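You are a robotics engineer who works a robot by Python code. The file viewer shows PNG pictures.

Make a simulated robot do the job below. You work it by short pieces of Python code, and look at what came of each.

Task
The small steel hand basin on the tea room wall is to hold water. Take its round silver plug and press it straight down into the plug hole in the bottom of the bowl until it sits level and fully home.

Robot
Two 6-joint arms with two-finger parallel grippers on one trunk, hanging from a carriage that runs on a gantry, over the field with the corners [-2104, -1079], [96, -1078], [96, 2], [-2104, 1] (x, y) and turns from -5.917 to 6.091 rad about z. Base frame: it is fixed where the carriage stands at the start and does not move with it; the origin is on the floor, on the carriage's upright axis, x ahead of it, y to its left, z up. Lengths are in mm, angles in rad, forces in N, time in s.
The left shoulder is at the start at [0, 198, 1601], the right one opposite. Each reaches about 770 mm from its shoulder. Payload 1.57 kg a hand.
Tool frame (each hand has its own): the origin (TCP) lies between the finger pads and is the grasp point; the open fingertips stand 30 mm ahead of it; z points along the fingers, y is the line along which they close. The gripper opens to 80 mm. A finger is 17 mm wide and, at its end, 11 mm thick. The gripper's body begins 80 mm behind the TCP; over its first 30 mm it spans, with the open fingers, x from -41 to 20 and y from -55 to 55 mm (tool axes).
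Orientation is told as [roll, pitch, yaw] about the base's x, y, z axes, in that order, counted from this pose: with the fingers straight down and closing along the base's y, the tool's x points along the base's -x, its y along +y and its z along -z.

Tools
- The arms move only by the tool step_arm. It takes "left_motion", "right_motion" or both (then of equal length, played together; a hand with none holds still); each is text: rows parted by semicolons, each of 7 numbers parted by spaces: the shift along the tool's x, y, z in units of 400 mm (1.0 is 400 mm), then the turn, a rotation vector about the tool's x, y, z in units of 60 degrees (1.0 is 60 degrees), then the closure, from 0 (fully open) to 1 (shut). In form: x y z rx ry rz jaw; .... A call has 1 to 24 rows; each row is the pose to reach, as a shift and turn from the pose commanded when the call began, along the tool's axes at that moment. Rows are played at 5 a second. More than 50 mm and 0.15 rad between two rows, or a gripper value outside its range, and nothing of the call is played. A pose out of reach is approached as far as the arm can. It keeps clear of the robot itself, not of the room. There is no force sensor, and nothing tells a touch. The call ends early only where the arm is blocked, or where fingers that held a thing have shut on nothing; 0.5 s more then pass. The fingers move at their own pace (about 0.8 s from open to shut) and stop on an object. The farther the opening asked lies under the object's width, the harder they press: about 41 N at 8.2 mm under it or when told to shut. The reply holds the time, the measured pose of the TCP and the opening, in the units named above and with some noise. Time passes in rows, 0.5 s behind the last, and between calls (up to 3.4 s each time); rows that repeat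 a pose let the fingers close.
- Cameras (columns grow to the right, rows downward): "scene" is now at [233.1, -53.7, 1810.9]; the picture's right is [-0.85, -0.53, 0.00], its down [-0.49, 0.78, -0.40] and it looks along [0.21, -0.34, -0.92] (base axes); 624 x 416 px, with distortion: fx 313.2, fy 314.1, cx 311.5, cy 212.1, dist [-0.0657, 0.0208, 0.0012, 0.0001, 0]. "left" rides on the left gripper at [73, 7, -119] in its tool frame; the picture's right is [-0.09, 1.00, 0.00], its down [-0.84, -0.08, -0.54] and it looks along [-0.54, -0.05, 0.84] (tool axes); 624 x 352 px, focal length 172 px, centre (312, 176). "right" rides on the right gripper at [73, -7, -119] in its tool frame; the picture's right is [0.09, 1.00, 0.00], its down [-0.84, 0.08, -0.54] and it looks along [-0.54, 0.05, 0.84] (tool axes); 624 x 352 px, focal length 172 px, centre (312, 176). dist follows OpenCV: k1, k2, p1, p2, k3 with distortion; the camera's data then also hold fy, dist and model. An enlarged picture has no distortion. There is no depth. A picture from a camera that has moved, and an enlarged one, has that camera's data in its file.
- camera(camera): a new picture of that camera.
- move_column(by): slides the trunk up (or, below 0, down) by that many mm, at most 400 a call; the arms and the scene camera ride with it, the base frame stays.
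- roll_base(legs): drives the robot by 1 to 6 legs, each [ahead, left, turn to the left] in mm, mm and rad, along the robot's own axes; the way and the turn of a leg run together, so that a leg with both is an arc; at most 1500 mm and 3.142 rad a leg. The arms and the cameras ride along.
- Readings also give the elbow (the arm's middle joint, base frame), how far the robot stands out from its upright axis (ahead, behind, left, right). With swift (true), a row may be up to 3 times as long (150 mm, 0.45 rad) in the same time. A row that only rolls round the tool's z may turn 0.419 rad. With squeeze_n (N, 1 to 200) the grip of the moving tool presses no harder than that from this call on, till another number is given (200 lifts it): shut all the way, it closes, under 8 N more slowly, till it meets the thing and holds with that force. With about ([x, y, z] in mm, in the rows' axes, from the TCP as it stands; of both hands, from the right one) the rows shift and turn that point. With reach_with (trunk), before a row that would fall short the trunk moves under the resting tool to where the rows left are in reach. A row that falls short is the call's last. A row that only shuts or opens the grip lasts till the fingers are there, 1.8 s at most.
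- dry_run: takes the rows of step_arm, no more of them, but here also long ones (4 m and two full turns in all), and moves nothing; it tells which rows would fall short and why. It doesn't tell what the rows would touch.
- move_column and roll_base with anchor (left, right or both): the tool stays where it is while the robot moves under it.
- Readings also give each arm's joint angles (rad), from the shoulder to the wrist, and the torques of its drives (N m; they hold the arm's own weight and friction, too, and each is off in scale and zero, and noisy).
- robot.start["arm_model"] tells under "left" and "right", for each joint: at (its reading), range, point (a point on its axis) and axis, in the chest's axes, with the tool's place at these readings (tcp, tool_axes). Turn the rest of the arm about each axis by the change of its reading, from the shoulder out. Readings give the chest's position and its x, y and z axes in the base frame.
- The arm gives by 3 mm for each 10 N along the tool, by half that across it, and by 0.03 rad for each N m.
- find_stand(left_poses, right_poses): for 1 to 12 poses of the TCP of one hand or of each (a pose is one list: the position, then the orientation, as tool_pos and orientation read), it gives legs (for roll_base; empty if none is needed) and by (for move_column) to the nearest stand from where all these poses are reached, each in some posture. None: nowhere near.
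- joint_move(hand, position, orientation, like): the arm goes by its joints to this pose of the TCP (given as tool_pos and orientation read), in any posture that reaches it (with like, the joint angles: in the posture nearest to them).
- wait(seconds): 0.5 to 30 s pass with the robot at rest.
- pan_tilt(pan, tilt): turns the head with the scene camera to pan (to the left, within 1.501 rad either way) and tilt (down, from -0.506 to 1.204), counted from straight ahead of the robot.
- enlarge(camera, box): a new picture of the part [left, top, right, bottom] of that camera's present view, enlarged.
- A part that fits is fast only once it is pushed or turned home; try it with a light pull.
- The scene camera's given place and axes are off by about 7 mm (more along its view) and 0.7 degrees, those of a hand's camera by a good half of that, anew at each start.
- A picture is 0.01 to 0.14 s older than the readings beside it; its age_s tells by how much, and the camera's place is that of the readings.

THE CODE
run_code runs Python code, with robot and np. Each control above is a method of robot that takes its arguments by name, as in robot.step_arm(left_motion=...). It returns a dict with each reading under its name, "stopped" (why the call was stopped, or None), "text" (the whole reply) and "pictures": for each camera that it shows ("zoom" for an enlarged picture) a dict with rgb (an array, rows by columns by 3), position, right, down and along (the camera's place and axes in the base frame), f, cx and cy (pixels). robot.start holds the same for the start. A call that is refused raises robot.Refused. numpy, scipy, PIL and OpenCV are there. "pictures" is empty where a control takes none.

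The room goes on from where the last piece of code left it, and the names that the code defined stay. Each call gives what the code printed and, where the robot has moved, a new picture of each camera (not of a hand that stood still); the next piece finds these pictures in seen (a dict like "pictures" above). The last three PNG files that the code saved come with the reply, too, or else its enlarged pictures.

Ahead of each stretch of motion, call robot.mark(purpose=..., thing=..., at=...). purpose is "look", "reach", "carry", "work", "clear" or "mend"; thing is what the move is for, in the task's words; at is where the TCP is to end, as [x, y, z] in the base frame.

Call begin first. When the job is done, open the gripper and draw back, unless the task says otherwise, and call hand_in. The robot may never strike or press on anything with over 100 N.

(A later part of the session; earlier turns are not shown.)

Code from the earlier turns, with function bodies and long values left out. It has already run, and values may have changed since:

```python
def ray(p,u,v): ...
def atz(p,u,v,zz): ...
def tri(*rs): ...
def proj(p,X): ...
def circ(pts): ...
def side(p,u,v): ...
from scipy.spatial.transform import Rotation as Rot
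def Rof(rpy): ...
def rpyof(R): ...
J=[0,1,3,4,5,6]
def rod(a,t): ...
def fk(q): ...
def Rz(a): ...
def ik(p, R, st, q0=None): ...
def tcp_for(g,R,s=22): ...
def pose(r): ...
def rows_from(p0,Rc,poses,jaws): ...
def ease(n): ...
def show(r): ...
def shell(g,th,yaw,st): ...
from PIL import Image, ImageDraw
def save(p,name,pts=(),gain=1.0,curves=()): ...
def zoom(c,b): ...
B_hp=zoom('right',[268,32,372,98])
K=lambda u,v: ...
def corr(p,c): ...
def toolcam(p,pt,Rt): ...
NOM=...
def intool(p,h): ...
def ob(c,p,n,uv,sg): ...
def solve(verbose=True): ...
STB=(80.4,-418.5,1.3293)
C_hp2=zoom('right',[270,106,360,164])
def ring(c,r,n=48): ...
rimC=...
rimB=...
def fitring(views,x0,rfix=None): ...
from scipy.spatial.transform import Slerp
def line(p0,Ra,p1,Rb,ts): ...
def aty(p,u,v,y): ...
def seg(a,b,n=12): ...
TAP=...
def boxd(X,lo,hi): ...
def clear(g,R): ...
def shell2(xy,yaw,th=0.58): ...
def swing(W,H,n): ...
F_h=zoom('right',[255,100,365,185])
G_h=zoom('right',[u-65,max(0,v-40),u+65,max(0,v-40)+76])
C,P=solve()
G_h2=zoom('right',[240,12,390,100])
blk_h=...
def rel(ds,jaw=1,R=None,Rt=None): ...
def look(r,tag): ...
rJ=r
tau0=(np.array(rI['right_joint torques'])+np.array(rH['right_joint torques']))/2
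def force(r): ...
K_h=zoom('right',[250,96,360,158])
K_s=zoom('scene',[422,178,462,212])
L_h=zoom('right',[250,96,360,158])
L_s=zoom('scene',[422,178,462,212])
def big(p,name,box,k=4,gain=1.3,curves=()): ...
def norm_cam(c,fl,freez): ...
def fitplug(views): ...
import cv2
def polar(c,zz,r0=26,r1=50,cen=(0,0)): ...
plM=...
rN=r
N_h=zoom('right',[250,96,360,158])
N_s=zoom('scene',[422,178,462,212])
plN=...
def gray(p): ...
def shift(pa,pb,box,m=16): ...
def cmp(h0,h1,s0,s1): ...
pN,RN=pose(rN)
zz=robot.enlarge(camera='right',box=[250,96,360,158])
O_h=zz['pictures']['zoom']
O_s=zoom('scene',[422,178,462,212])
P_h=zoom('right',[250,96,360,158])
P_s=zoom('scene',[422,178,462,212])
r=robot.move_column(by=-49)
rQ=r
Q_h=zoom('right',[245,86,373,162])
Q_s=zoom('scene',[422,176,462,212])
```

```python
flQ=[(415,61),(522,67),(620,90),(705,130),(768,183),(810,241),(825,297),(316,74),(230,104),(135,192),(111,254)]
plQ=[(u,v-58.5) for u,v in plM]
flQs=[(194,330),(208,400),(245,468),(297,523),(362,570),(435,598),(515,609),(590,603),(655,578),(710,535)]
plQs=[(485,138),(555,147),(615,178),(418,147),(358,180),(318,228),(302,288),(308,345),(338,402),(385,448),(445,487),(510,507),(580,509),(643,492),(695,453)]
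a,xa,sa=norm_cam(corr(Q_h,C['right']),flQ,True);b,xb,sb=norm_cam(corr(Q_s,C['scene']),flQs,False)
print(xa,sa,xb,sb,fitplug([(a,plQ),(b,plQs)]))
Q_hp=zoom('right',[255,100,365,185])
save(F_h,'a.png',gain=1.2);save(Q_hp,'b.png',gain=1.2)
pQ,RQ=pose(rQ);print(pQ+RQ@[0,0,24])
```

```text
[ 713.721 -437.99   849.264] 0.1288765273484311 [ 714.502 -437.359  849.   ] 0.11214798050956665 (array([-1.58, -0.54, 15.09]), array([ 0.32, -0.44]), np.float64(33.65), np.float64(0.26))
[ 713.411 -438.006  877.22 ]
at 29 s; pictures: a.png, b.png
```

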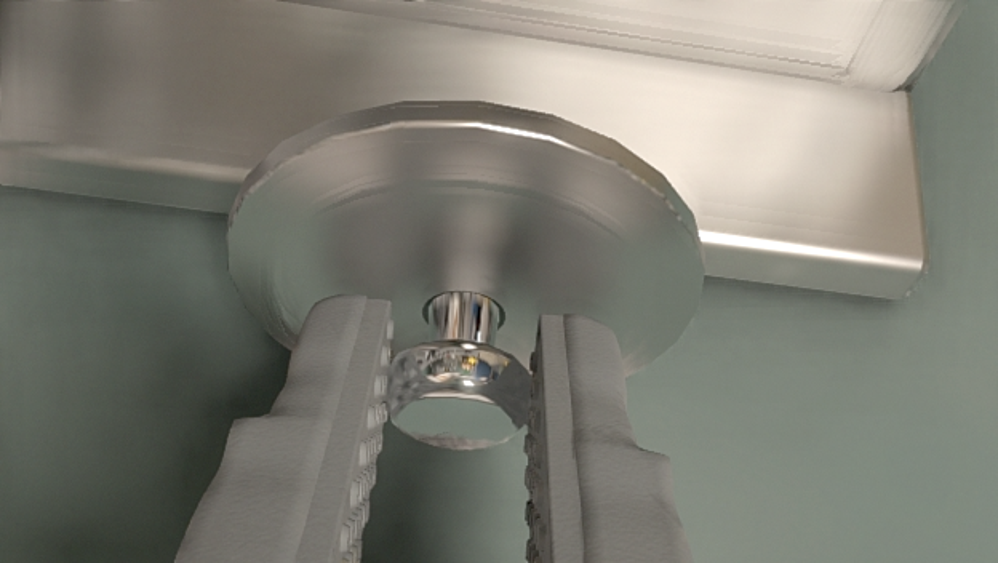

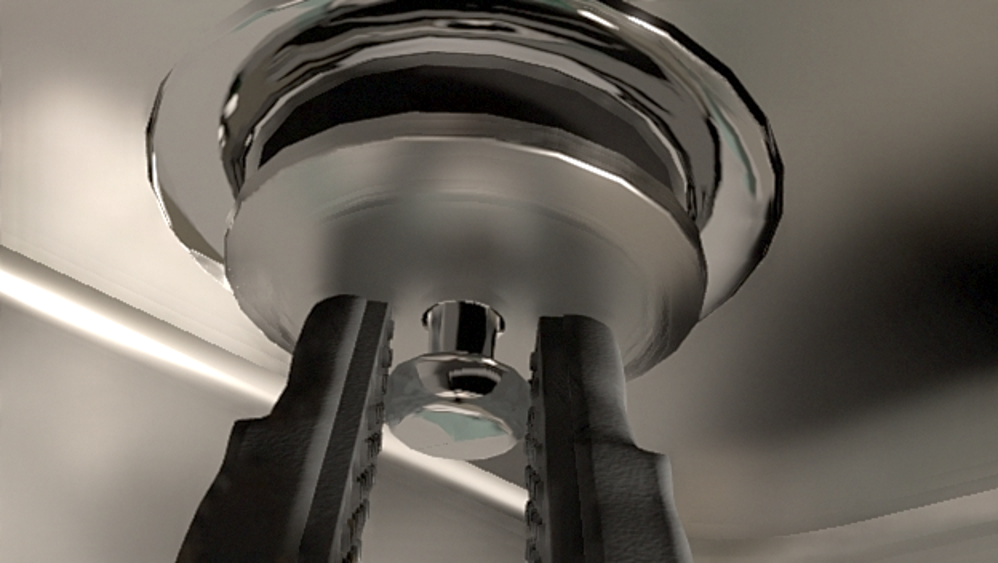

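```python
Rl=Rof([0.0,-0.584,0.722]);gQ=pQ+RQ@[0,0,24]
sl=Slerp([0,1],Rot.from_matrix([RQ,Rl]))
ps=[]
for d,t in (((1.0,0.4,-2),0.6),((1.7,0.7,-5),1),((1.7,0.7,-8),1),((1.7,0.7,-10.5),1),((1.5,0.7,-12.8),1),((1.1,0.7,-15),1),((0.8,0.7,-16.8),1)):
    R=sl(t).as_matrix();ps.append((tcp_for(gQ+d,R,24),R))
rowsR=rows_from(pQ,RQ,ps,[1]*len(ps))
print(robot.dry_run(right_motion=rowsR)['text'])
robot.mark(purpose='work',thing='round silver plug into the plug hole',at=[705,-446,886])
r=robot.step_arm(right_motion=rowsR);show(r);rR=r;print(force(r))
R_h=zoom('right',[250,96,360,158]);R_s=zoom('scene',[422,178,462,212])
save(R_h,'a.png',gain=1.3);save(R_s,'b.png',gain=1.3)
```

```text
every row is in reach
{'stopped': None, 't': 31.2, 'right_tool_pos': [705.1, -446.3, 886.7], 'right_orientation': [0.011, -0.597, 0.726], 'right_opening': 19.2, 'right_joint angles': [1.527, 0.476, 0.0, 0.503, 0.731, -0.745, -1.417], 'right_joint torques': [1.64, 4.68, 0.02, -0.65, -1.66, 2.45, -0.11], 'robot x, y, heading': [77.9, -417.1, 1.327], 'chest position': [81.2, -416.8, 1485.2]}
(array([ 11.498,  -3.561, -29.722]), array([-0.094, -0.497,  0.785, -0.062, -0.012,  0.025]))
at 31 s; pictures: scene, right, a.png, b.png
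```

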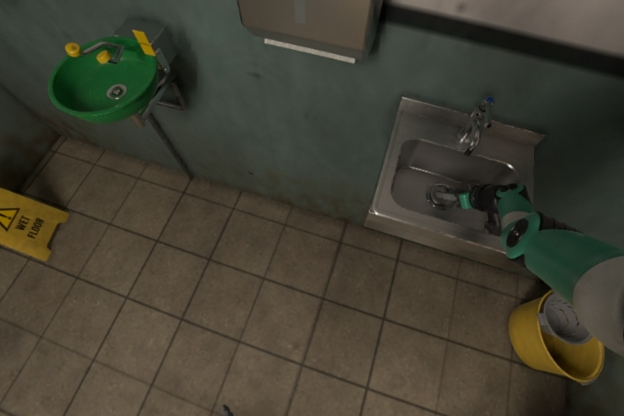

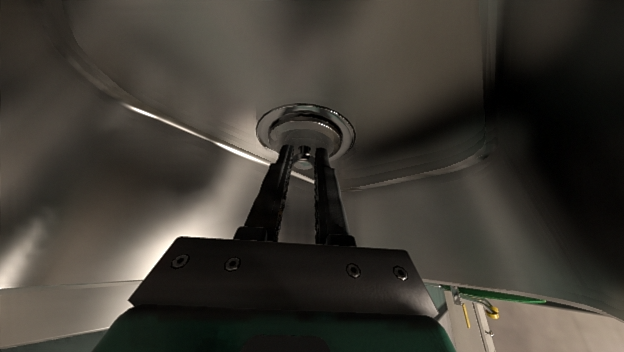

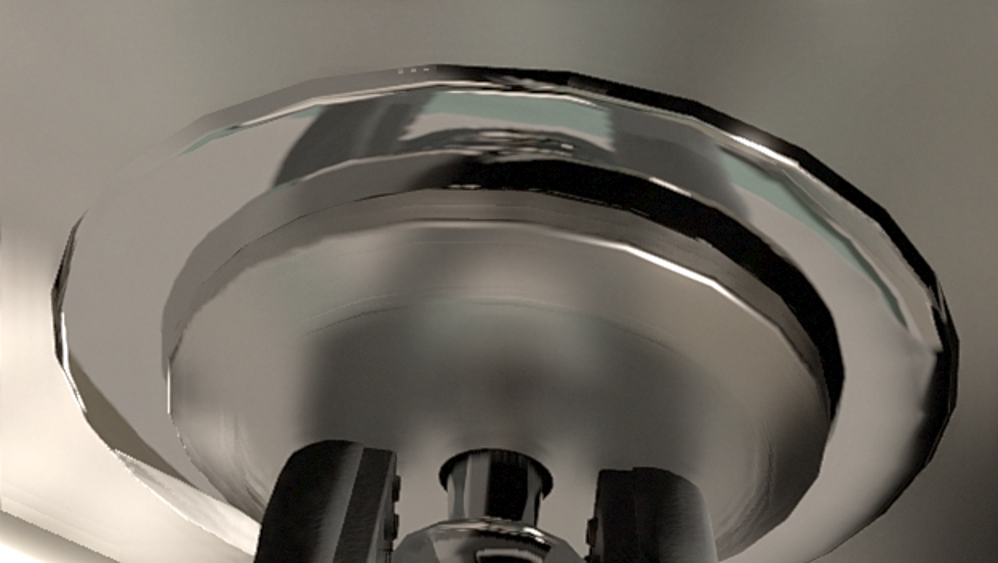

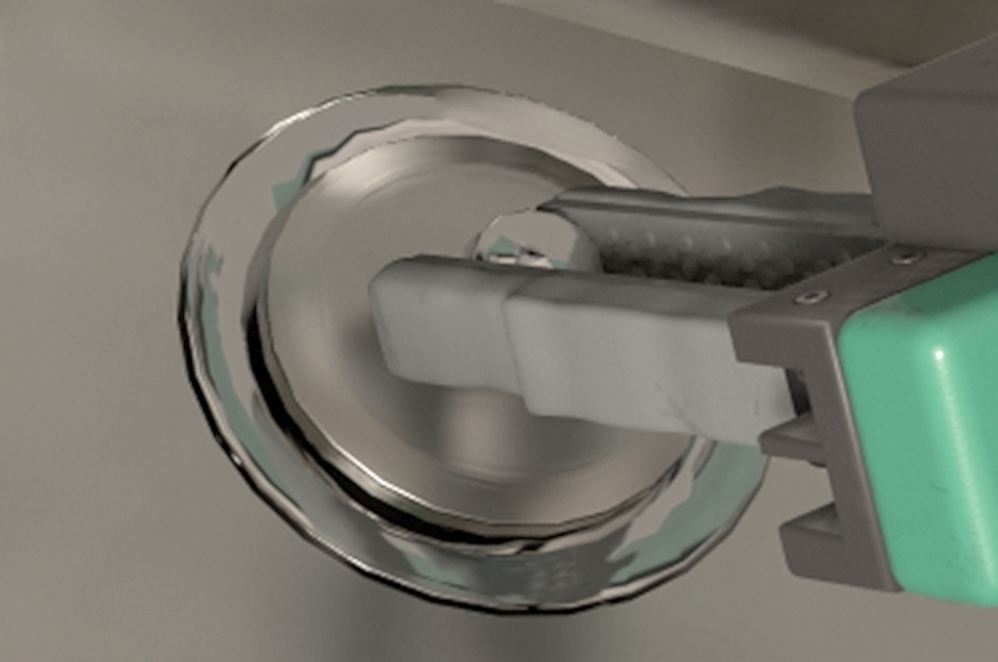

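```python
robot.mark(purpose='work',thing='round silver plug (light pull to check it)',at=[705,-446,890])
r=robot.step_arm(right_motion=rel([(0.3,0,2.5),(0.6,0,4.8)],R=Rl));show(r);rS=r;print(force(r))
S_h=zoom('right',[250,96,360,158]);S_s=zoom('scene',[422,178,462,212]);cmp(R_h,S_h,R_s,S_s)
save(S_h,'a.png',gain=1.3)
```

```text
{'stopped': None, 't': 32.0, 'right_tool_pos': [705.2, -446.1, 887.2], 'right_orientation': [0.002, -0.589, 0.724], 'right_opening': 19.2, 'right_joint angles': [1.52, 0.449, 0.0, 0.569, 0.695, -0.763, -1.368], 'right_joint torques': [-0.02, 7.48, -0.21, 1.81, -0.34, 0.15, -0.04], 'robot x, y, heading': [78.3, -417.2, 1.327], 'chest position': [82.3, -416.7, 1484.8]}
(array([-0.509, -1.107, -5.455]), array([ 0.164, -0.543,  0.069,  0.115,  0.034, -0.045]))
 hand view px (0.155 mm): flange [ 0.31 -4.12  0.97] plug [ 0.07 -0.04  0.99] finger [-0.04  0.02  1.  ]
 scene px (0.26 mm): flange [0.05 0.12 0.97] plug [ 2.71 -0.86  0.99] finger [ 0.42 -1.19  1.  ]
at 32 s; pictures: scene, a.png
```

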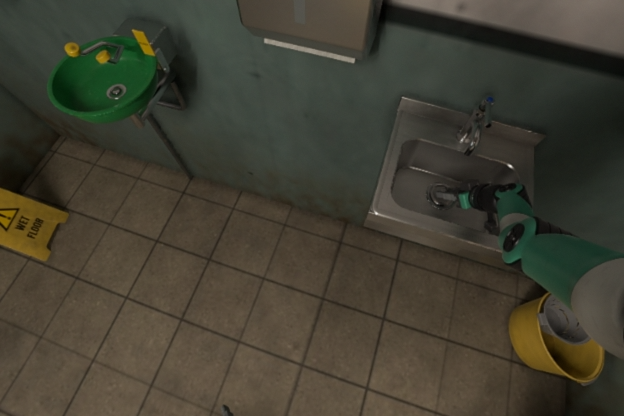

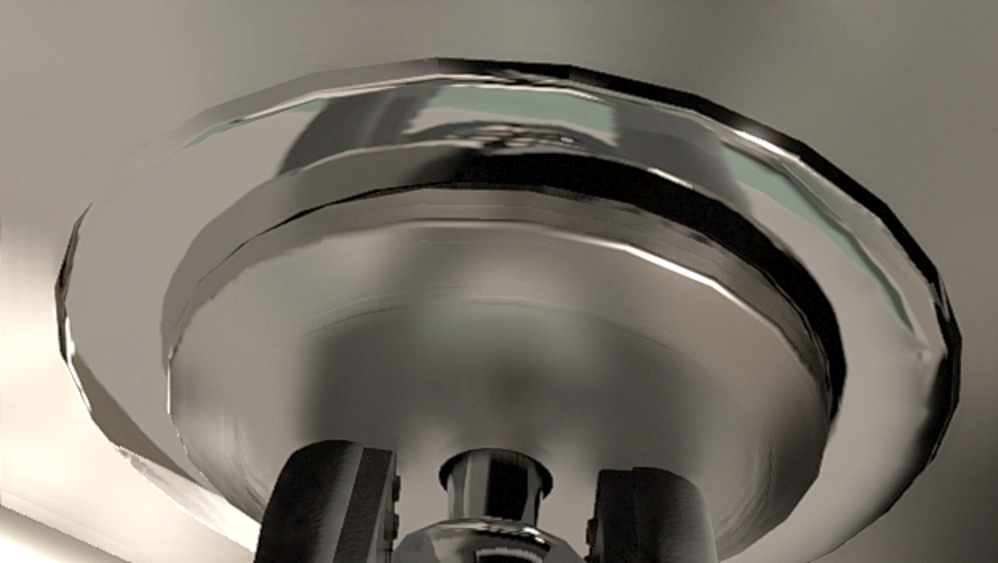

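```python
r=robot.step_arm(right_motion=rel([(0,0,0),(0,0,0.3),(0,0,0.7),(0,0,1.5),(0,0,2.8),(0,0,4.0)],R=Rl),squeeze_n=2);show(r);rT=r;print(force(r))
T_h=zoom('right',[250,96,360,158]);T_s=zoom('scene',[422,178,462,212]);cmp(S_h,T_h,S_s,T_s)
print(shift(S_h,T_h,(660,70,900,200),m=30),shift(S_h,T_h,(580,225,740,310),m=30))
save(T_h,'a.png',gain=1.3);save(T_s,'b.png',gain=1.3)
```

```text
{'stopped': None, 't': 33.6, 'right_tool_pos': [704.1, -445.7, 889.6], 'right_orientation': [0.004, -0.584, 0.724], 'right_opening': 20.1, 'right_joint angles': [1.517, 0.426, 0.0, 0.628, 0.663, -0.791, -1.326], 'right_joint torques': [-0.37, 8.98, -0.3, 3.45, 0.34, 0.06, 0.01], 'robot x, y, heading': [78.1, -417.2, 1.327], 'chest position': [81.8, -416.9, 1485.1]}
(array([-1.195, -0.201,  0.59 ]), array([ 0.096,  0.023, -0.256,  0.056,  0.012, -0.095]))
 hand view px (0.155 mm): flange [-12.15  -6.91   0.84] plug [-0.84 -2.06  0.96] finger [2.89 0.08 1.  ]
 scene px (0.26 mm): flange [-0.54 -2.79  0.97] plug [-4.53 -1.18  0.96] finger [-0.89  0.49  0.99]
[-12.15  -6.91   0.84] [-0.84 -2.06  0.96]
at 34 s; pictures: scene, a.png, b.png
```

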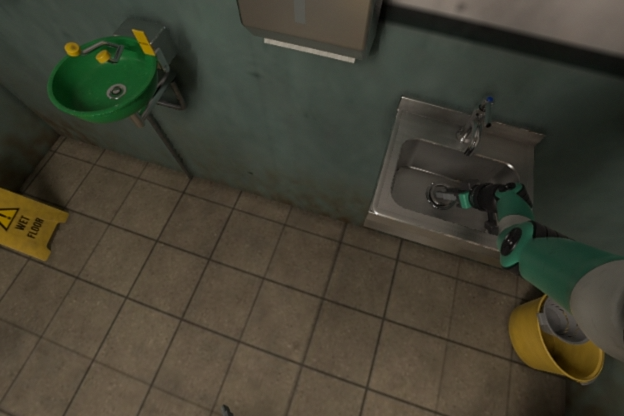

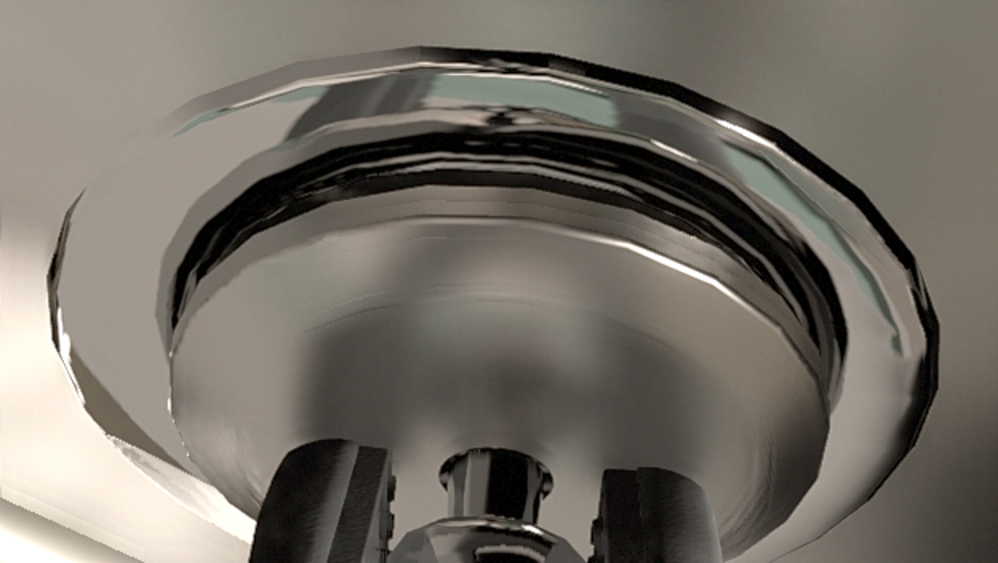

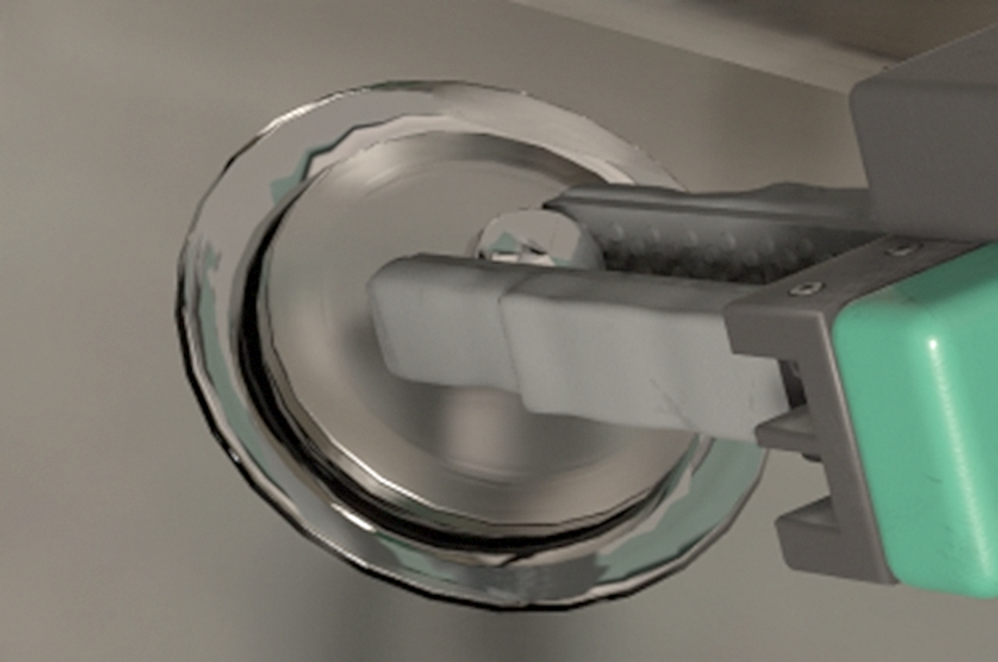

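```python
rowsU=rel([(0,0,3),(0.2,0,10),(0.5,0,19),(0.7,0,25)],R=Rl)
print(robot.dry_run(right_motion=rowsU)['text'])
robot.mark(purpose='mend',thing='round silver plug',at=[705,-446,915])
r=robot.step_arm(right_motion=rowsU,squeeze_n=10);show(r);rU=r;print(force(r))
U_h=zoom('right',[245,70,373,146]);U_s=zoom('scene',[422,174,462,212])
save(U_h,'a.png',gain=1.3);save(U_s,'b.png',gain=1.3)
flR=[(436,64),(569,71),(697,101),(803,152),(883,213),(935,279),(957,343),(313,79),(210,112),(80,222),(52,292)]
flRs=[(178,313),(194,388),(231,460),(285,520),(351,568),(425,600),(505,614),(585,611),(657,587),(718,545)]
plRs=[(455,136),(525,143),(590,172),(385,147),(325,181),(285,233),(268,293),(275,353),(305,412),(352,461),(415,500),(485,523),(555,526),(620,508),(675,472)]
a,xa,sa=norm_cam(corr(R_h,C['right']),flR,True);b,xb,sb=norm_cam(corr(R_s,C['scene']),flRs,False)
print('R',xa,sa,xb,sb,fitplug([(a,plN),(b,plRs)]))
```

```text
every row is in reach
{'stopped': None, 't': 34.8, 'right_tool_pos': [706.8, -445.7, 913.8], 'right_orientation': [0.005, -0.583, 0.724], 'right_opening': 19.7, 'right_joint angles': [1.518, 0.344, 0.0, 0.89, 0.574, -0.939, -1.189], 'right_joint torques': [-0.31, 8.31, -0.24, 3.92, 0.38, 0.12, 0.0], 'robot x, y, heading': [78.1, -417.2, 1.327], 'chest position': [81.8, -416.9, 1485.2]}
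(array([-1.078, -0.266,  0.454]), array([ 0.068,  0.738, -0.672,  0.012, -0.033, -0.085]))
R [ 715.533 -437.476  848.13 ] 0.1135040983238193 [ 714.311 -437.632  849.   ] 0.10409276875903381 (array([ 0.73, -0.07,  4.21]), array([ 0.82, -0.4 ]), np.float64(33.77), np.float64(0.29))
at 35 s; pictures: scene, right, a.png, b.png
```

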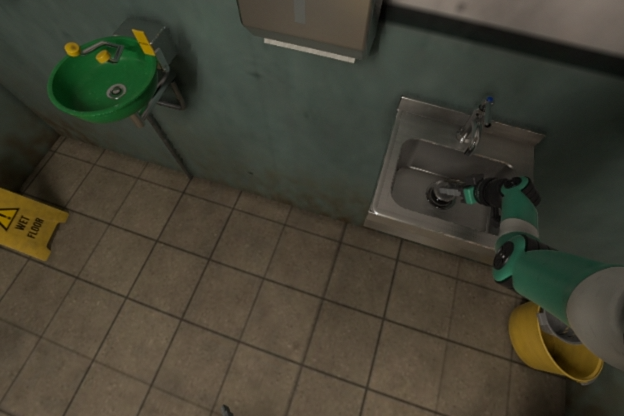

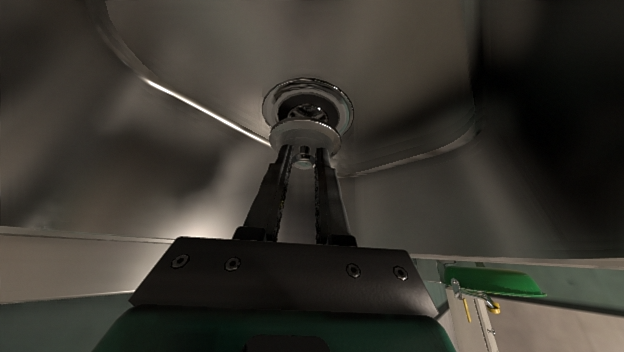

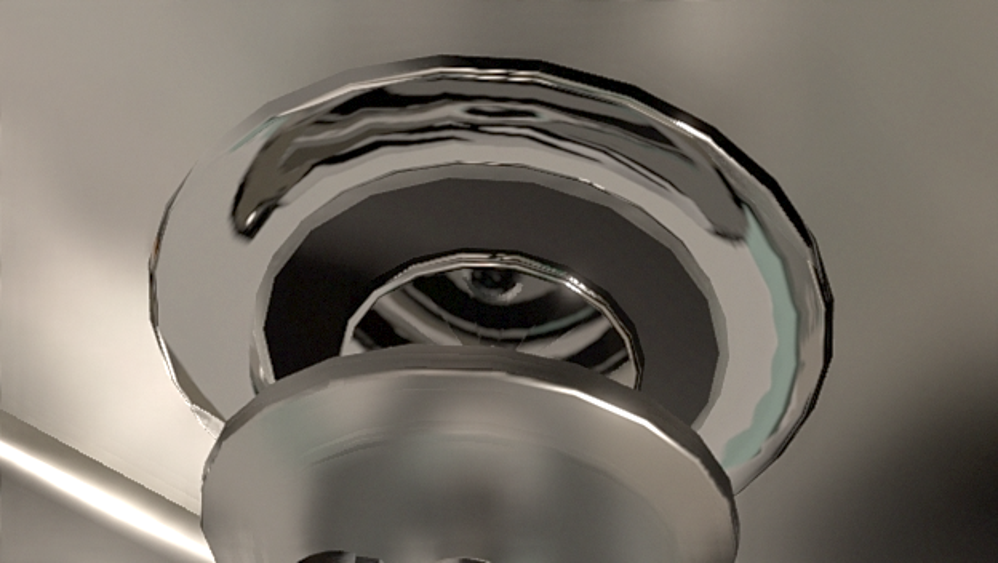

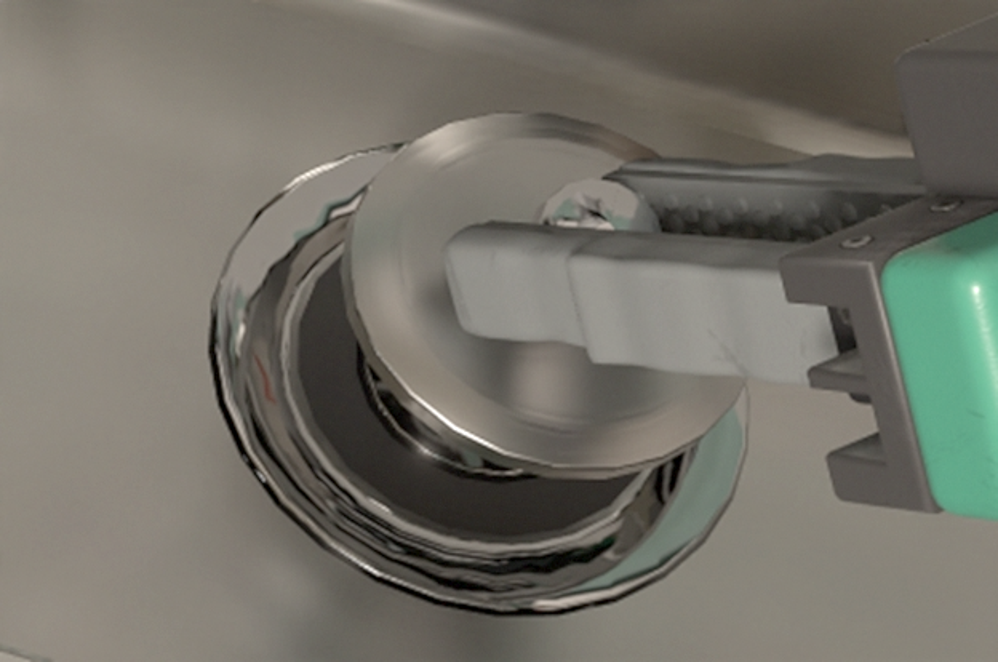

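```python
rowsV=rel([(-0.3,0,-4),(-0.8,0,-11),(-1.1,0,-18),(-1.1,0,-23.5),(-1.1,0,-27),(-1.4,0,-30),(-1.9,0,-32.6)],R=Rl)
print(robot.dry_run(right_motion=rowsV)['text'])
robot.mark(purpose='work',thing='round silver plug into the plug hole',at=[705,-446,886])
r=robot.step_arm(right_motion=rowsV);show(r);rV=r;print(force(r))
V_h=zoom('right',[250,96,360,158]);V_s=zoom('scene',[422,178,462,212]);cmp(R_h,V_h,R_s,V_s)
save(V_h,'a.png',gain=1.3);save(V_s,'b.png',gain=1.3)
```

```text
every row is in reach
{'stopped': None, 't': 36.7, 'right_tool_pos': [706.5, -446.5, 885.9], 'right_orientation': [0.012, -0.591, 0.724], 'right_opening': 19.7, 'right_joint angles': [1.524, 0.469, 0.0, 0.524, 0.717, -0.752, -1.398], 'right_joint torques': [1.26, 4.71, -0.13, 0.71, -1.5, 2.62, 0.16], 'robot x, y, heading': [78.0, -417.2, 1.327], 'chest position': [81.3, -416.0, 1484.6]}
(array([ 13.622,  -2.658, -30.417]), array([-0.05 ,  0.314, -0.171, -0.037, -0.011, -0.244]))
 hand view px (0.155 mm): flange [-3.71  0.86  0.98] plug [-0.27  0.14  0.99] finger [2.42 0.52 1.  ]
 scene px (0.26 mm): flange [-0.35 -0.22  0.97] plug [-1.11  0.23  0.99] finger [-2.7   1.96  1.  ]
at 37 s; pictures: scene, right, a.png, b.png
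```

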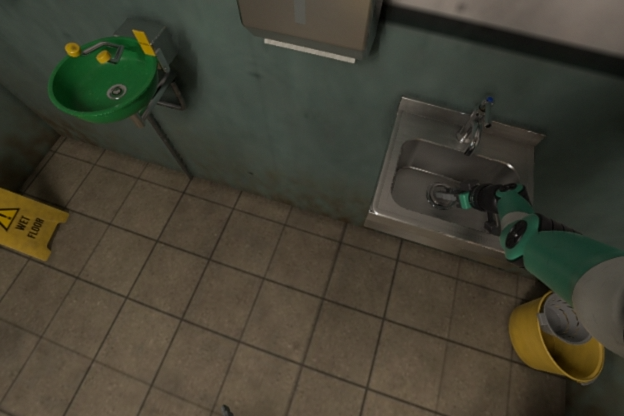

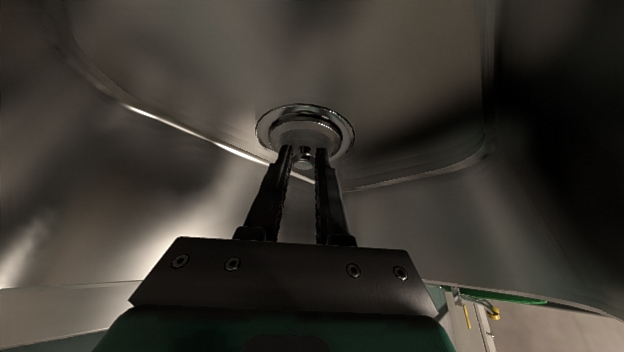

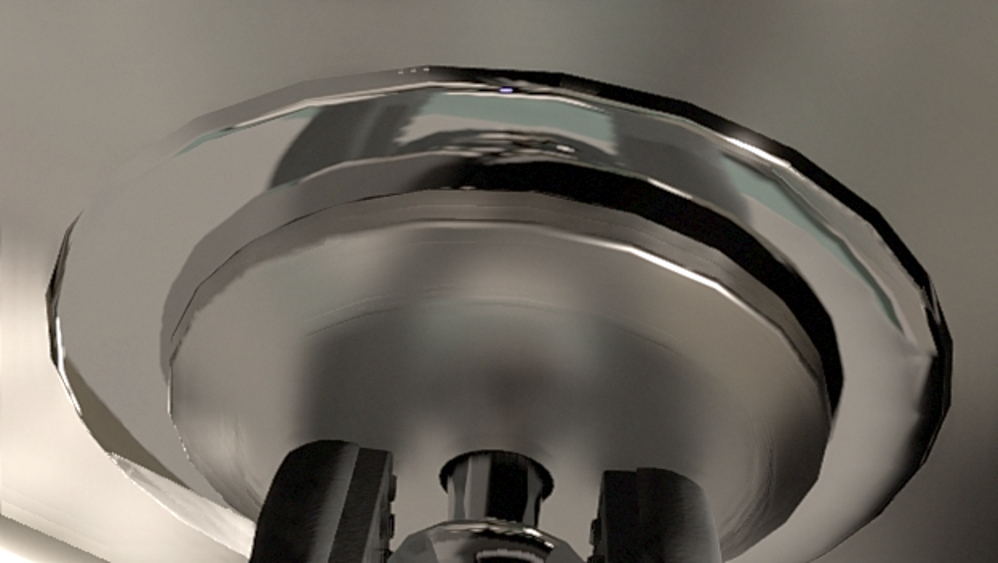

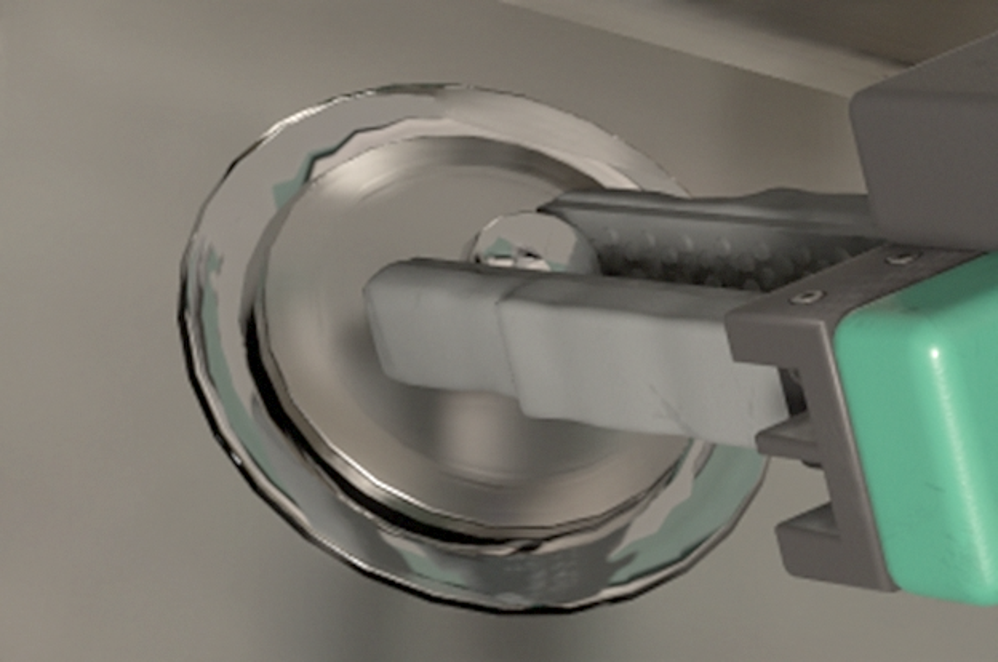

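```python
def clear2(g,R,op):
    p=tcp_for(g,R,24);m=1e9;mb=1e9
    for pts,rr in TAP:
        X=(pts-p)@R
        m=min(m,boxd(X,(-10,op/2,-80),(10,op/2+15,30)).min()-rr,boxd(X,(-10,-op/2-15,-80),(10,-op/2,30)).min()-rr)
        mb=min(mb,boxd(X,(-45,-55,-140),(22,55,-80)).min()-rr)
    return round(m),round(mb)
for op in (50,80): print(op,[(zz,clear2(np.array([714,-437.5,zz]),Rl,op)) for zz in (890,920,950,970,990,1010)])
rowsW=rel([(0.3,0,2.2),(0.6,0,4.0),(0.6,0,4.0),(0.6,0,10),(0.6,0,20),(0.6,0,30)],jaw=[1,1,0.55,0.35,0.15,0],R=Rl)
print(robot.dry_run(right_motion=rowsW)['text'])
robot.mark(purpose='clear',thing='round silver plug',at=[705,-446,911])
r=robot.step_arm(right_motion=rowsW);show(r);rW=r
W_h=zoom('right',[245,68,373,144]);W_s=zoom('scene',[422,178,462,212])
print('scene px: flange',shift(V_s,W_s,(200,50,400,150)),'plug',shift(V_s,W_s,(330,125,480,200)))
save(W_h,'a.png',gain=1.3);save(W_s,'b.png',gain=1.3)
```

```text
50 [(890, (73, 40)), (920, (57, 37)), (950, (40, 42)), (970, (29, 52)), (990, (18, 51)), (1010, (7, 48))]
80 [(890, (74, 40)), (920, (58, 37)), (950, (42, 42)), (970, (31, 52)), (990, (21, 51)), (1010, (11, 48))]
every row is in reach
{'stopped': None, 't': 38.8, 'right_tool_pos': [705.1, -446.8, 910.5], 'right_orientation': [-0.003, -0.58, 0.724], 'right_opening': 79.9, 'right_joint angles': [1.515, 0.34, 0.0, 0.89, 0.569, -0.929, -1.185], 'right_joint torques': [-0.03, 8.13, -0.12, 3.67, 0.46, 0.09, -0.11], 'robot x, y, heading': [78.1, -417.2, 1.327], 'chest position': [81.5, -416.3, 1484.1]}
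scene px: flange [-2.41 -1.29  0.97] plug [-10.27   1.82   0.75]
at 39 s; pictures: scene, right, a.png, b.png
```

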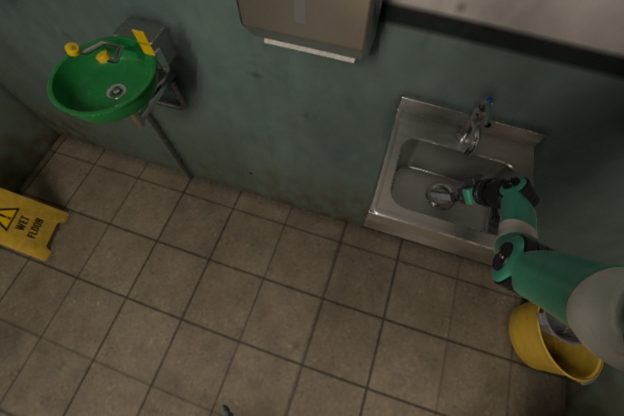

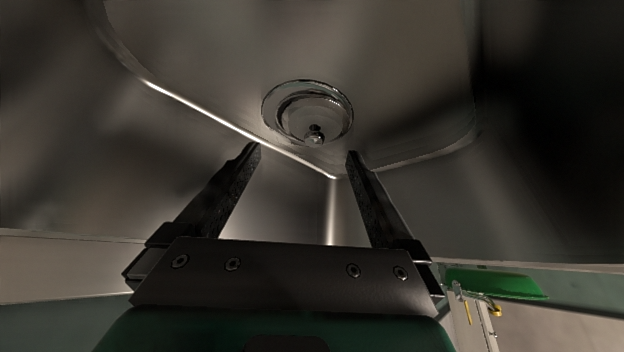

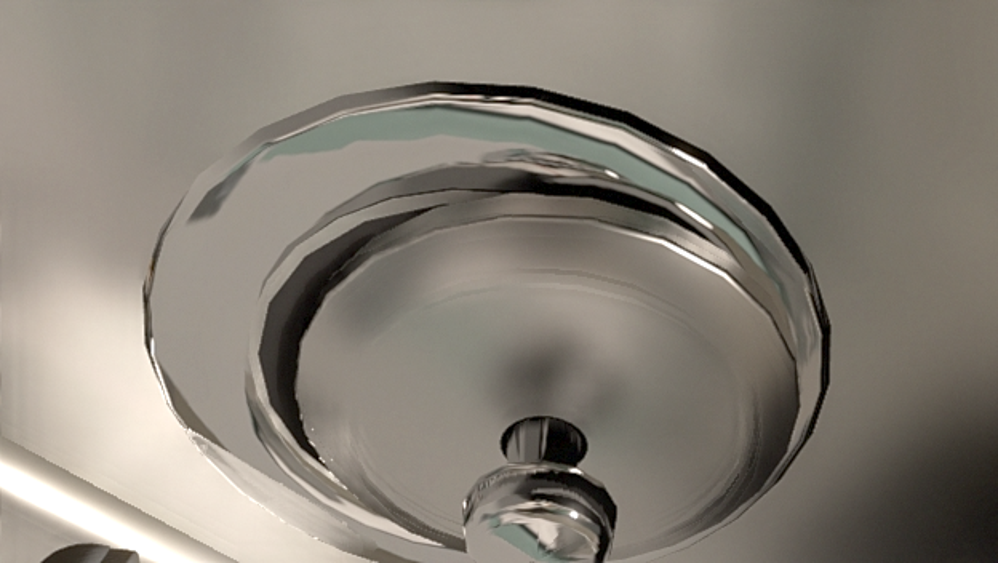

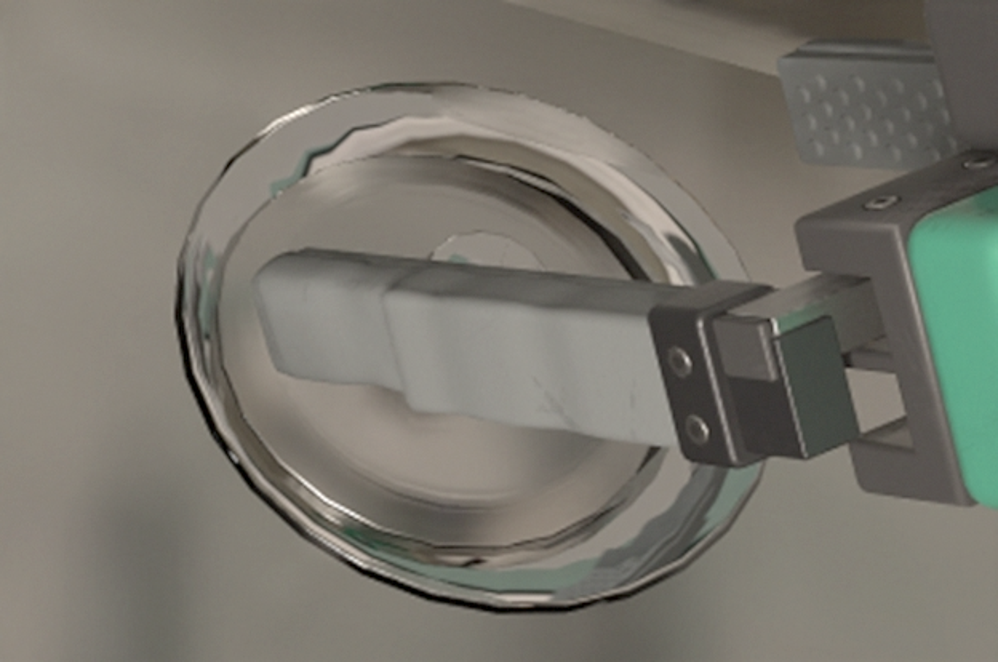

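```python
flW=[(433,81),(530,86),(622,108),(703,146),(768,200),(812,262),(830,325),(340,95),(260,127),(170,222),(143,290)]
plW=[(505,216),(585,221),(662,241),(728,276),(773,320),(797,362),(798,410),(783,452),(430,231),(365,260),(320,305),(298,355),(298,405),(320,455)]
flWs=[(u-3,v-2) for u,v in flRs]
plWs=[(410,155),(340,162),(275,195),(233,245),(218,310),(225,370),(255,430),(300,482),(365,523),(435,545),(505,547),(570,531),(625,495)]
a,xa,sa=norm_cam(corr(W_h,C['right']),flW,True);b,xb,sb=norm_cam(corr(W_s,C['scene']),flWs,False)
fw=fitplug([(a,plW),(b,plWs)]);print('W',xa,sa,xb,sb,fw)
def angs(c,uvs,cen,zz): return np.array([np.degrees(np.arctan2(*(atz(c,*K(*uv),zz)[:2]-cen)[::-1]))%360 for uv in uvs]).round(1)
cC=corr(C_hp2,C['right']);cB=corr(B_hp,C['right']);xx,_=fitring([(cC,rimC),(cB,rimB)],[847,-337,976,34])
print('deck plug vertices',angs(cC,[(318,95),(405,75),(510,73),(605,87),(692,120),(757,165)],xx[:2],xx[2]),angs(cB,[(430,66),(505,64),(570,80),(625,112),(668,160)],xx[:2],xx[2]))
print('flange vertices',angs(a,flW,np.zeros(2),0))
print('plug now',angs(a,plW[:6],fw[0][:2],fw[0][2]))
print('black',angs(corr(G_h,C['right']),blk_h,np.array([713.68,-437.56]),850.15))
W_k=zoom('right',[295,120,335,150]);save(W_k,'a.png',gain=1.3)
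big(B_hp,'b.png',(240,170,360,300),k=7)
big(U_h,'c.png',(200,140,420,250),k=4.5,gain=2)
```

```text
W [ 714.35  -436.952  849.722] 0.16811110729841697 [ 714.285 -437.659  849.   ] 0.10124202604862491 (array([-5.1 ,  6.1 ,  3.99]), array([0.86, 0.5 ]), np.float64(33.82), np.float64(0.26))
deck plug vertices [213.7 199.5 183.8 169.4 154.6 140.3] [198.8 181.7 166.4 151.9 137. ]
flange vertices [231.9 219.2 206.7 194.2 181.1 167.5 154.1 244.7 257.5 281.1 296.8]
plug now [234.7 219.2 203.3 187.1 171.4 157.8]
black [233.8 215.3 197.5 179.6 161.9 144.2 126.  107.4  87.3  66.4  45.8  25.3
   5.  345.4 325.7 307.  288.6 270.3 251.8]
at 39 s; pictures: a.png, b.png, c.png
```

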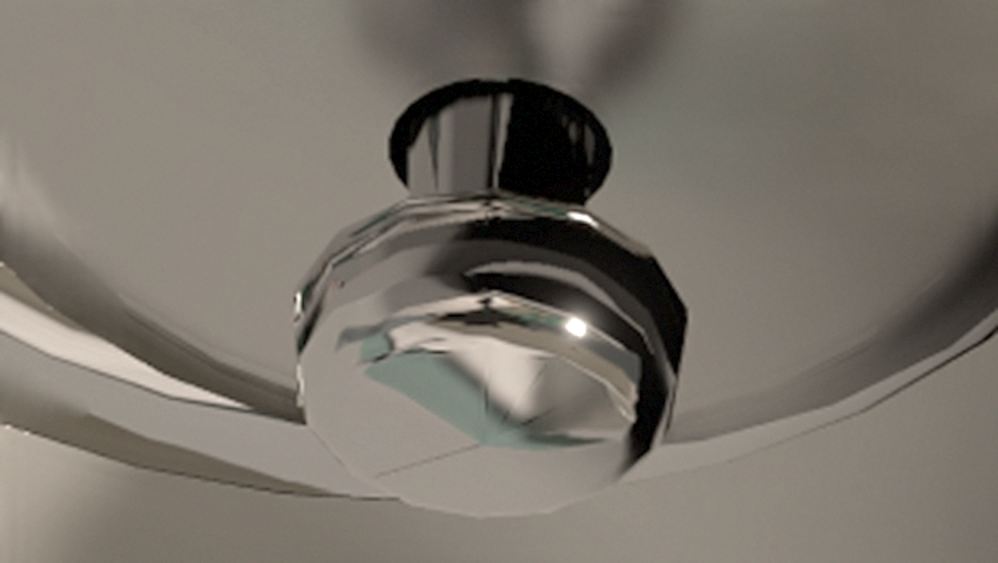

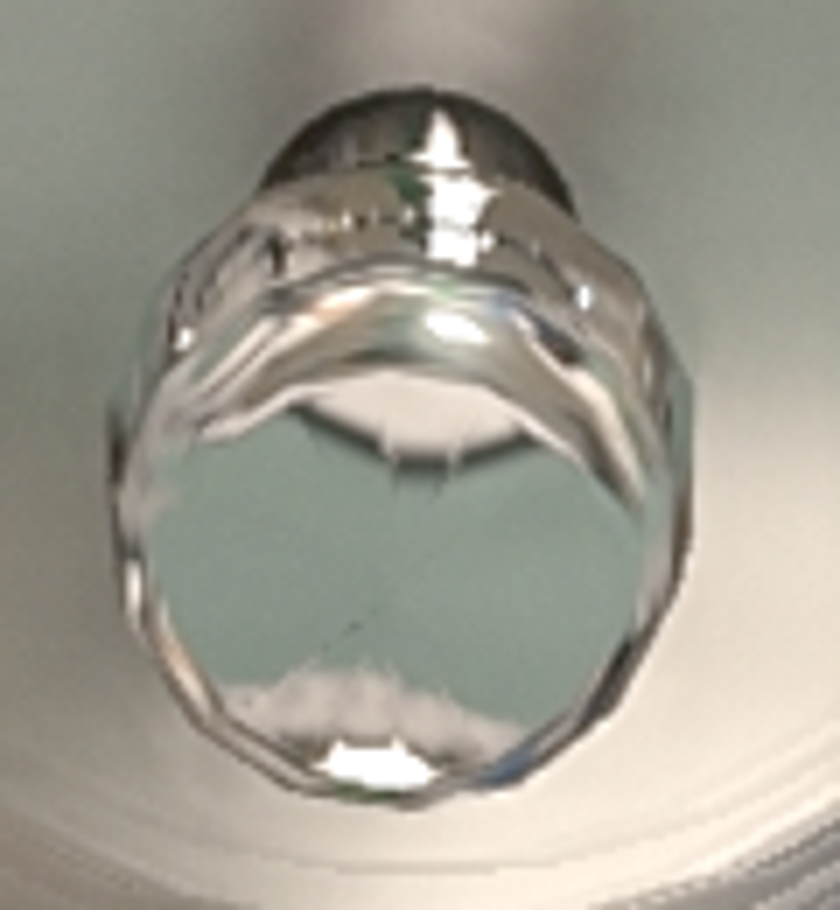

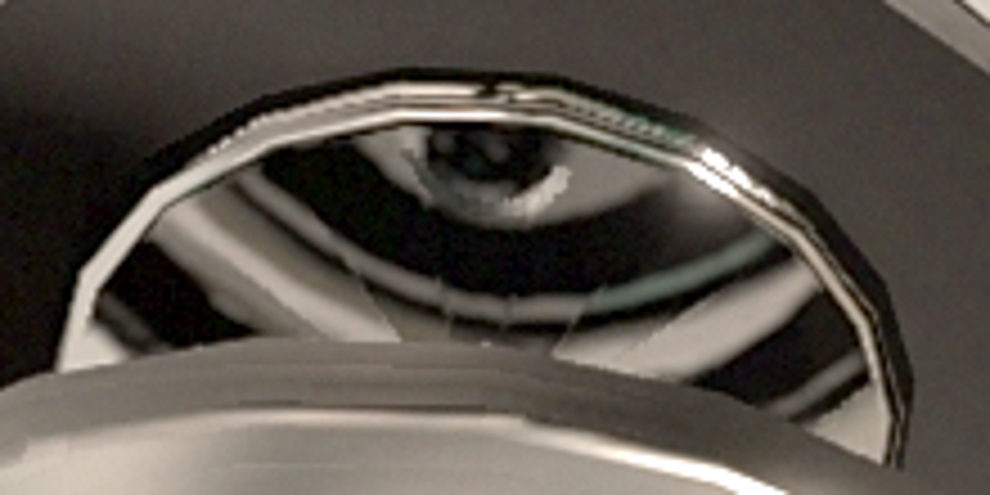

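```python
def pol2(c,cen,zz,r0,r1,n=160,gain=1.4):
    a=np.radians(np.linspace(0,360,1081));rr=np.linspace(r1,r0,n)
    X=np.stack([cen[0]+rr[:,None]*np.cos(a),cen[1]+rr[:,None]*np.sin(a),zz+0*rr[:,None]*a],-1)-c['position']
    w=X@c['along'];u=c['cx']+c['f']*(X@c['right'])/w;v=c['cy']+c['f']*(X@c['down'])/w
    im=cv2.remap((255*np.clip(c['rgb']/255*gain,0,1)**0.7).astype(np.uint8),u.astype(np.float32),v.astype(np.float32),cv2.INTER_CUBIC)
    im[:10,::45]=(255,255,0);im[:25,::270]=(255,0,0);return im
Image.fromarray(np.vstack([pol2(cB,xx[:2],xx[2],31,37),pol2(cC,xx[:2],xx[2],31,37),pol2(cB,(846.5,-337.4),994.5,7,12),pol2(corr(G_h2,C['right']),(713.75,-437.6),849.8,43,49)])).save('a.png')
```

```text
at 39 s; pictures: a.png
```

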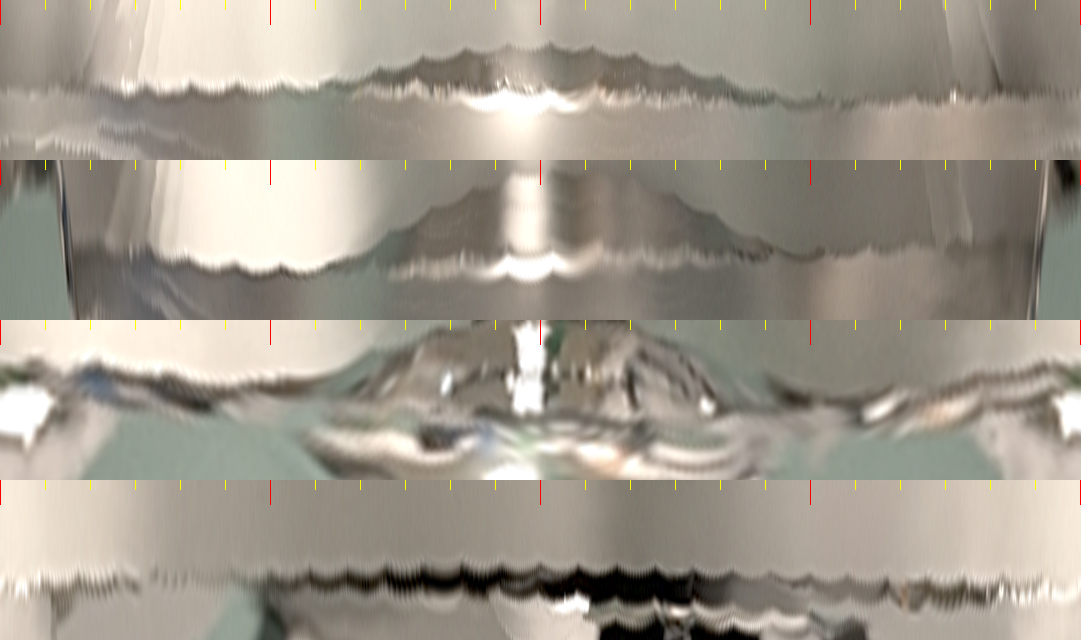

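```python
Nn=NOM['right']
def cube(w=12.5,hh=12.5,d0=-1,d1=-26,n=6):
    P_=[]
    for a in np.linspace(-w,w,n):
        for b in np.linspace(-hh,hh,n):
            for c in np.linspace(d0,d1,n):
                if sum([abs(a)==w,abs(b)==hh,c in(d0,d1)])>=2: P_.append(Nn['position']+a*Nn['right']+b*Nn['down']+c*Nn['along'])
    return np.array(P_)
def boxe(lo,hi,n=8):
    P_=[]
    for a in np.linspace(lo[0],hi[0],n):
        for b in np.linspace(lo[1],hi[1],n):
            for c in np.linspace(lo[2],hi[2],n):
                if sum([a in(lo[0],hi[0]),b in(lo[1],hi[1]),c in(lo[2],hi[2])])>=2:P_.append((a,b,c))
    return np.array(P_)
pW,RW=pose(rW)
W_s2=zoom('scene',[440,160,540,240])
rim=[np.array([571.5,y,972]) for y in np.linspace(-560,-420,30)]
save(corr(W_s2,C['scene']),'a.png',gain=1.7,curves=[pW+cube()@RW.T,pW+boxe((-41,-15,-135),(-18,15,-90))@RW.T,rim])
def wrench(r):
    q=np.array(r['right_joint angles']);Jm=[];Cz=Rz(STB[2]);a0,B0,_=fk(q)
    for i in J:
        d=np.zeros(7);d[i]=1e-4;a,B,_=fk(q+d)
        Jm.append(np.r_[Cz@(a+B[:,2]*24-a0-B0[:,2]*24)/1e-1,(Cz@Rot.from_matrix(B@B0.T).as_rotvec()/1e-4)[:2]])
    Jm=np.array(Jm);dt=(np.array(r['right_joint torques'])-tau0)[J];w=1/np.array([.3,.5,.4,.12,.12,.1])
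    F=np.linalg.lstsq(Jm*w[:,None],dt*w,rcond=None)[0];return F.round(2)
for t,r_ in (('J',rJ),('R',rR),('S',rS),('V',rV)): print(t,wrench(r_))
```

```text
J [ 11.39  -2.53 -25.89   0.29   0.12]
R [ 11.6   -3.67 -30.16   0.09  -0.04]
S [ 0.59 -0.64 -4.96 -0.28  0.47]
V [ 15.74  -2.7  -32.45   0.16   0.41]
at 39 s; pictures: a.png
```

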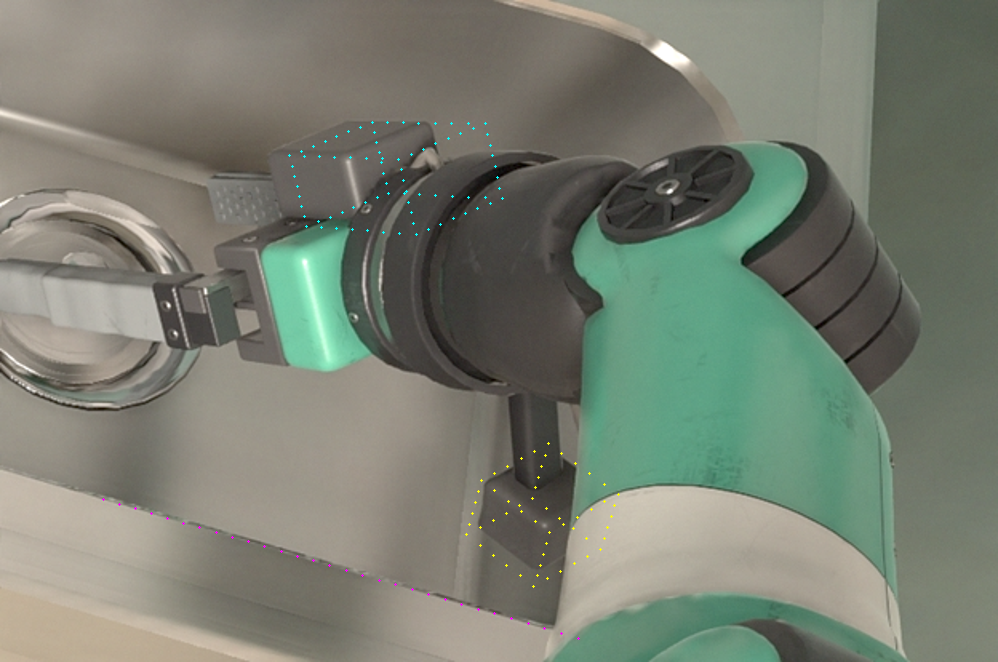

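```python
CUBE=np.vstack([cube(10.5,10.5,-1,-24),np.linspace((35,-7,-135),(75,-7,-140),8)])
def clear3(g,R,op=20):
    p=tcp_for(g,R,24);m=1e9
    for pts,rr in TAP:
        X=(pts-p)@R
        cyl=np.hypot(np.maximum(0,np.hypot(X[:,0],X[:,1])-35),np.maximum(0,np.maximum(-200-X[:,2],X[:,2]+115)))
        m=min(m,*(d.min()-rr for d in (boxd(X,(-12,-op/2-15,-105),(12,op/2+15,30)),boxd(X,(-42,-17,-125),(0,17,-84)),boxd(X,(-21,-43,-120),(21,43,-80)),cyl,boxd(X,(-32,-42,-258),(32,42,-195)))))
    Y=p+CUBE@R.T
    w=np.hypot(np.maximum(0,np.minimum(Y[:,0]-573,Y[:,1]+597)),np.maximum(0,Y[:,2]-975)).min()
    return round(m),round(w)
gA=np.array([714.4-5.1,-437.6+6.1,870.]);gB=np.array([714.4,-437.6,870.])
for th in (0.28,0.33,0.38,0.44,0.5):
    for ya in (0.75,0.9,1.05):
        yb=ya-0.68
        Ra=Rof([0,-th,ya]);Rb=Rof([0,-th,yb])
        print(th,ya,'A',shell2(gA[:2],ya,th),clear3(gA,Ra,45),clear3(gA+[0,0,22],Ra,60),'B',shell2(gB[:2],yb,th),clear3(gB,Rb),clear3(gB+[0,0,22],Rb,60))
```

```text
0.28 0.75 A (610, 618) (19, 41) (14, 54) B (608, 630) (24, 19) (18, 35)
0.28 0.9 A (608, 610) (18, 53) (14, 65) B (608, 630) (24, 21) (17, 37)
0.28 1.05 A None (16, 45) (14, 58) B (608, 628) (22, 25) (16, 40)
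0.33 0.75 A (610, 622) (25, 34) (19, 47) B (604, 638) (31, 10) (24, 27)
0.33 0.9 A (608, 614) (23, 46) (17, 56) B (604, 638) (30, 12) (23, 29)
0.33 1.05 A None (21, 37) (16, 50) B (604, 634) (28, 16) (21, 32)
0.38 0.75 A (608, 626) (31, 28) (24, 39) B (596, 644) (37, 2) (29, 19)
0.38 0.9 A (608, 616) (28, 40) (22, 49) B (596, 642) (36, 3) (28, 21)
0.38 1.05 A (604, 604) (25, 30) (20, 41) B (600, 640) (35, 7) (27, 24)
0.44 0.75 A (604, 628) (38, 23) (29, 30) B (584, 650) (45, 0) (36, 10)
0.44 0.9 A (606, 616) (35, 34) (27, 39) B (586, 648) (44, 0) (35, 11)
0.44 1.05 A (602, 602) (32, 24) (24, 31) B (590, 644) (42, 0) (33, 14)
0.5 0.75 A (600, 630) (45, 19) (36, 21) B (570, 652) (52, 0) (43, 1)
0.5 0.9 A (604, 616) (41, 30) (33, 31) B (572, 652) (51, 0) (42, 1)
0.5 1.05 A (600, 600) (38, 19) (29, 21) B (578, 646) (49, 0) (40, 4)
at 39 s; pictures: none, as the robot has not moved
```

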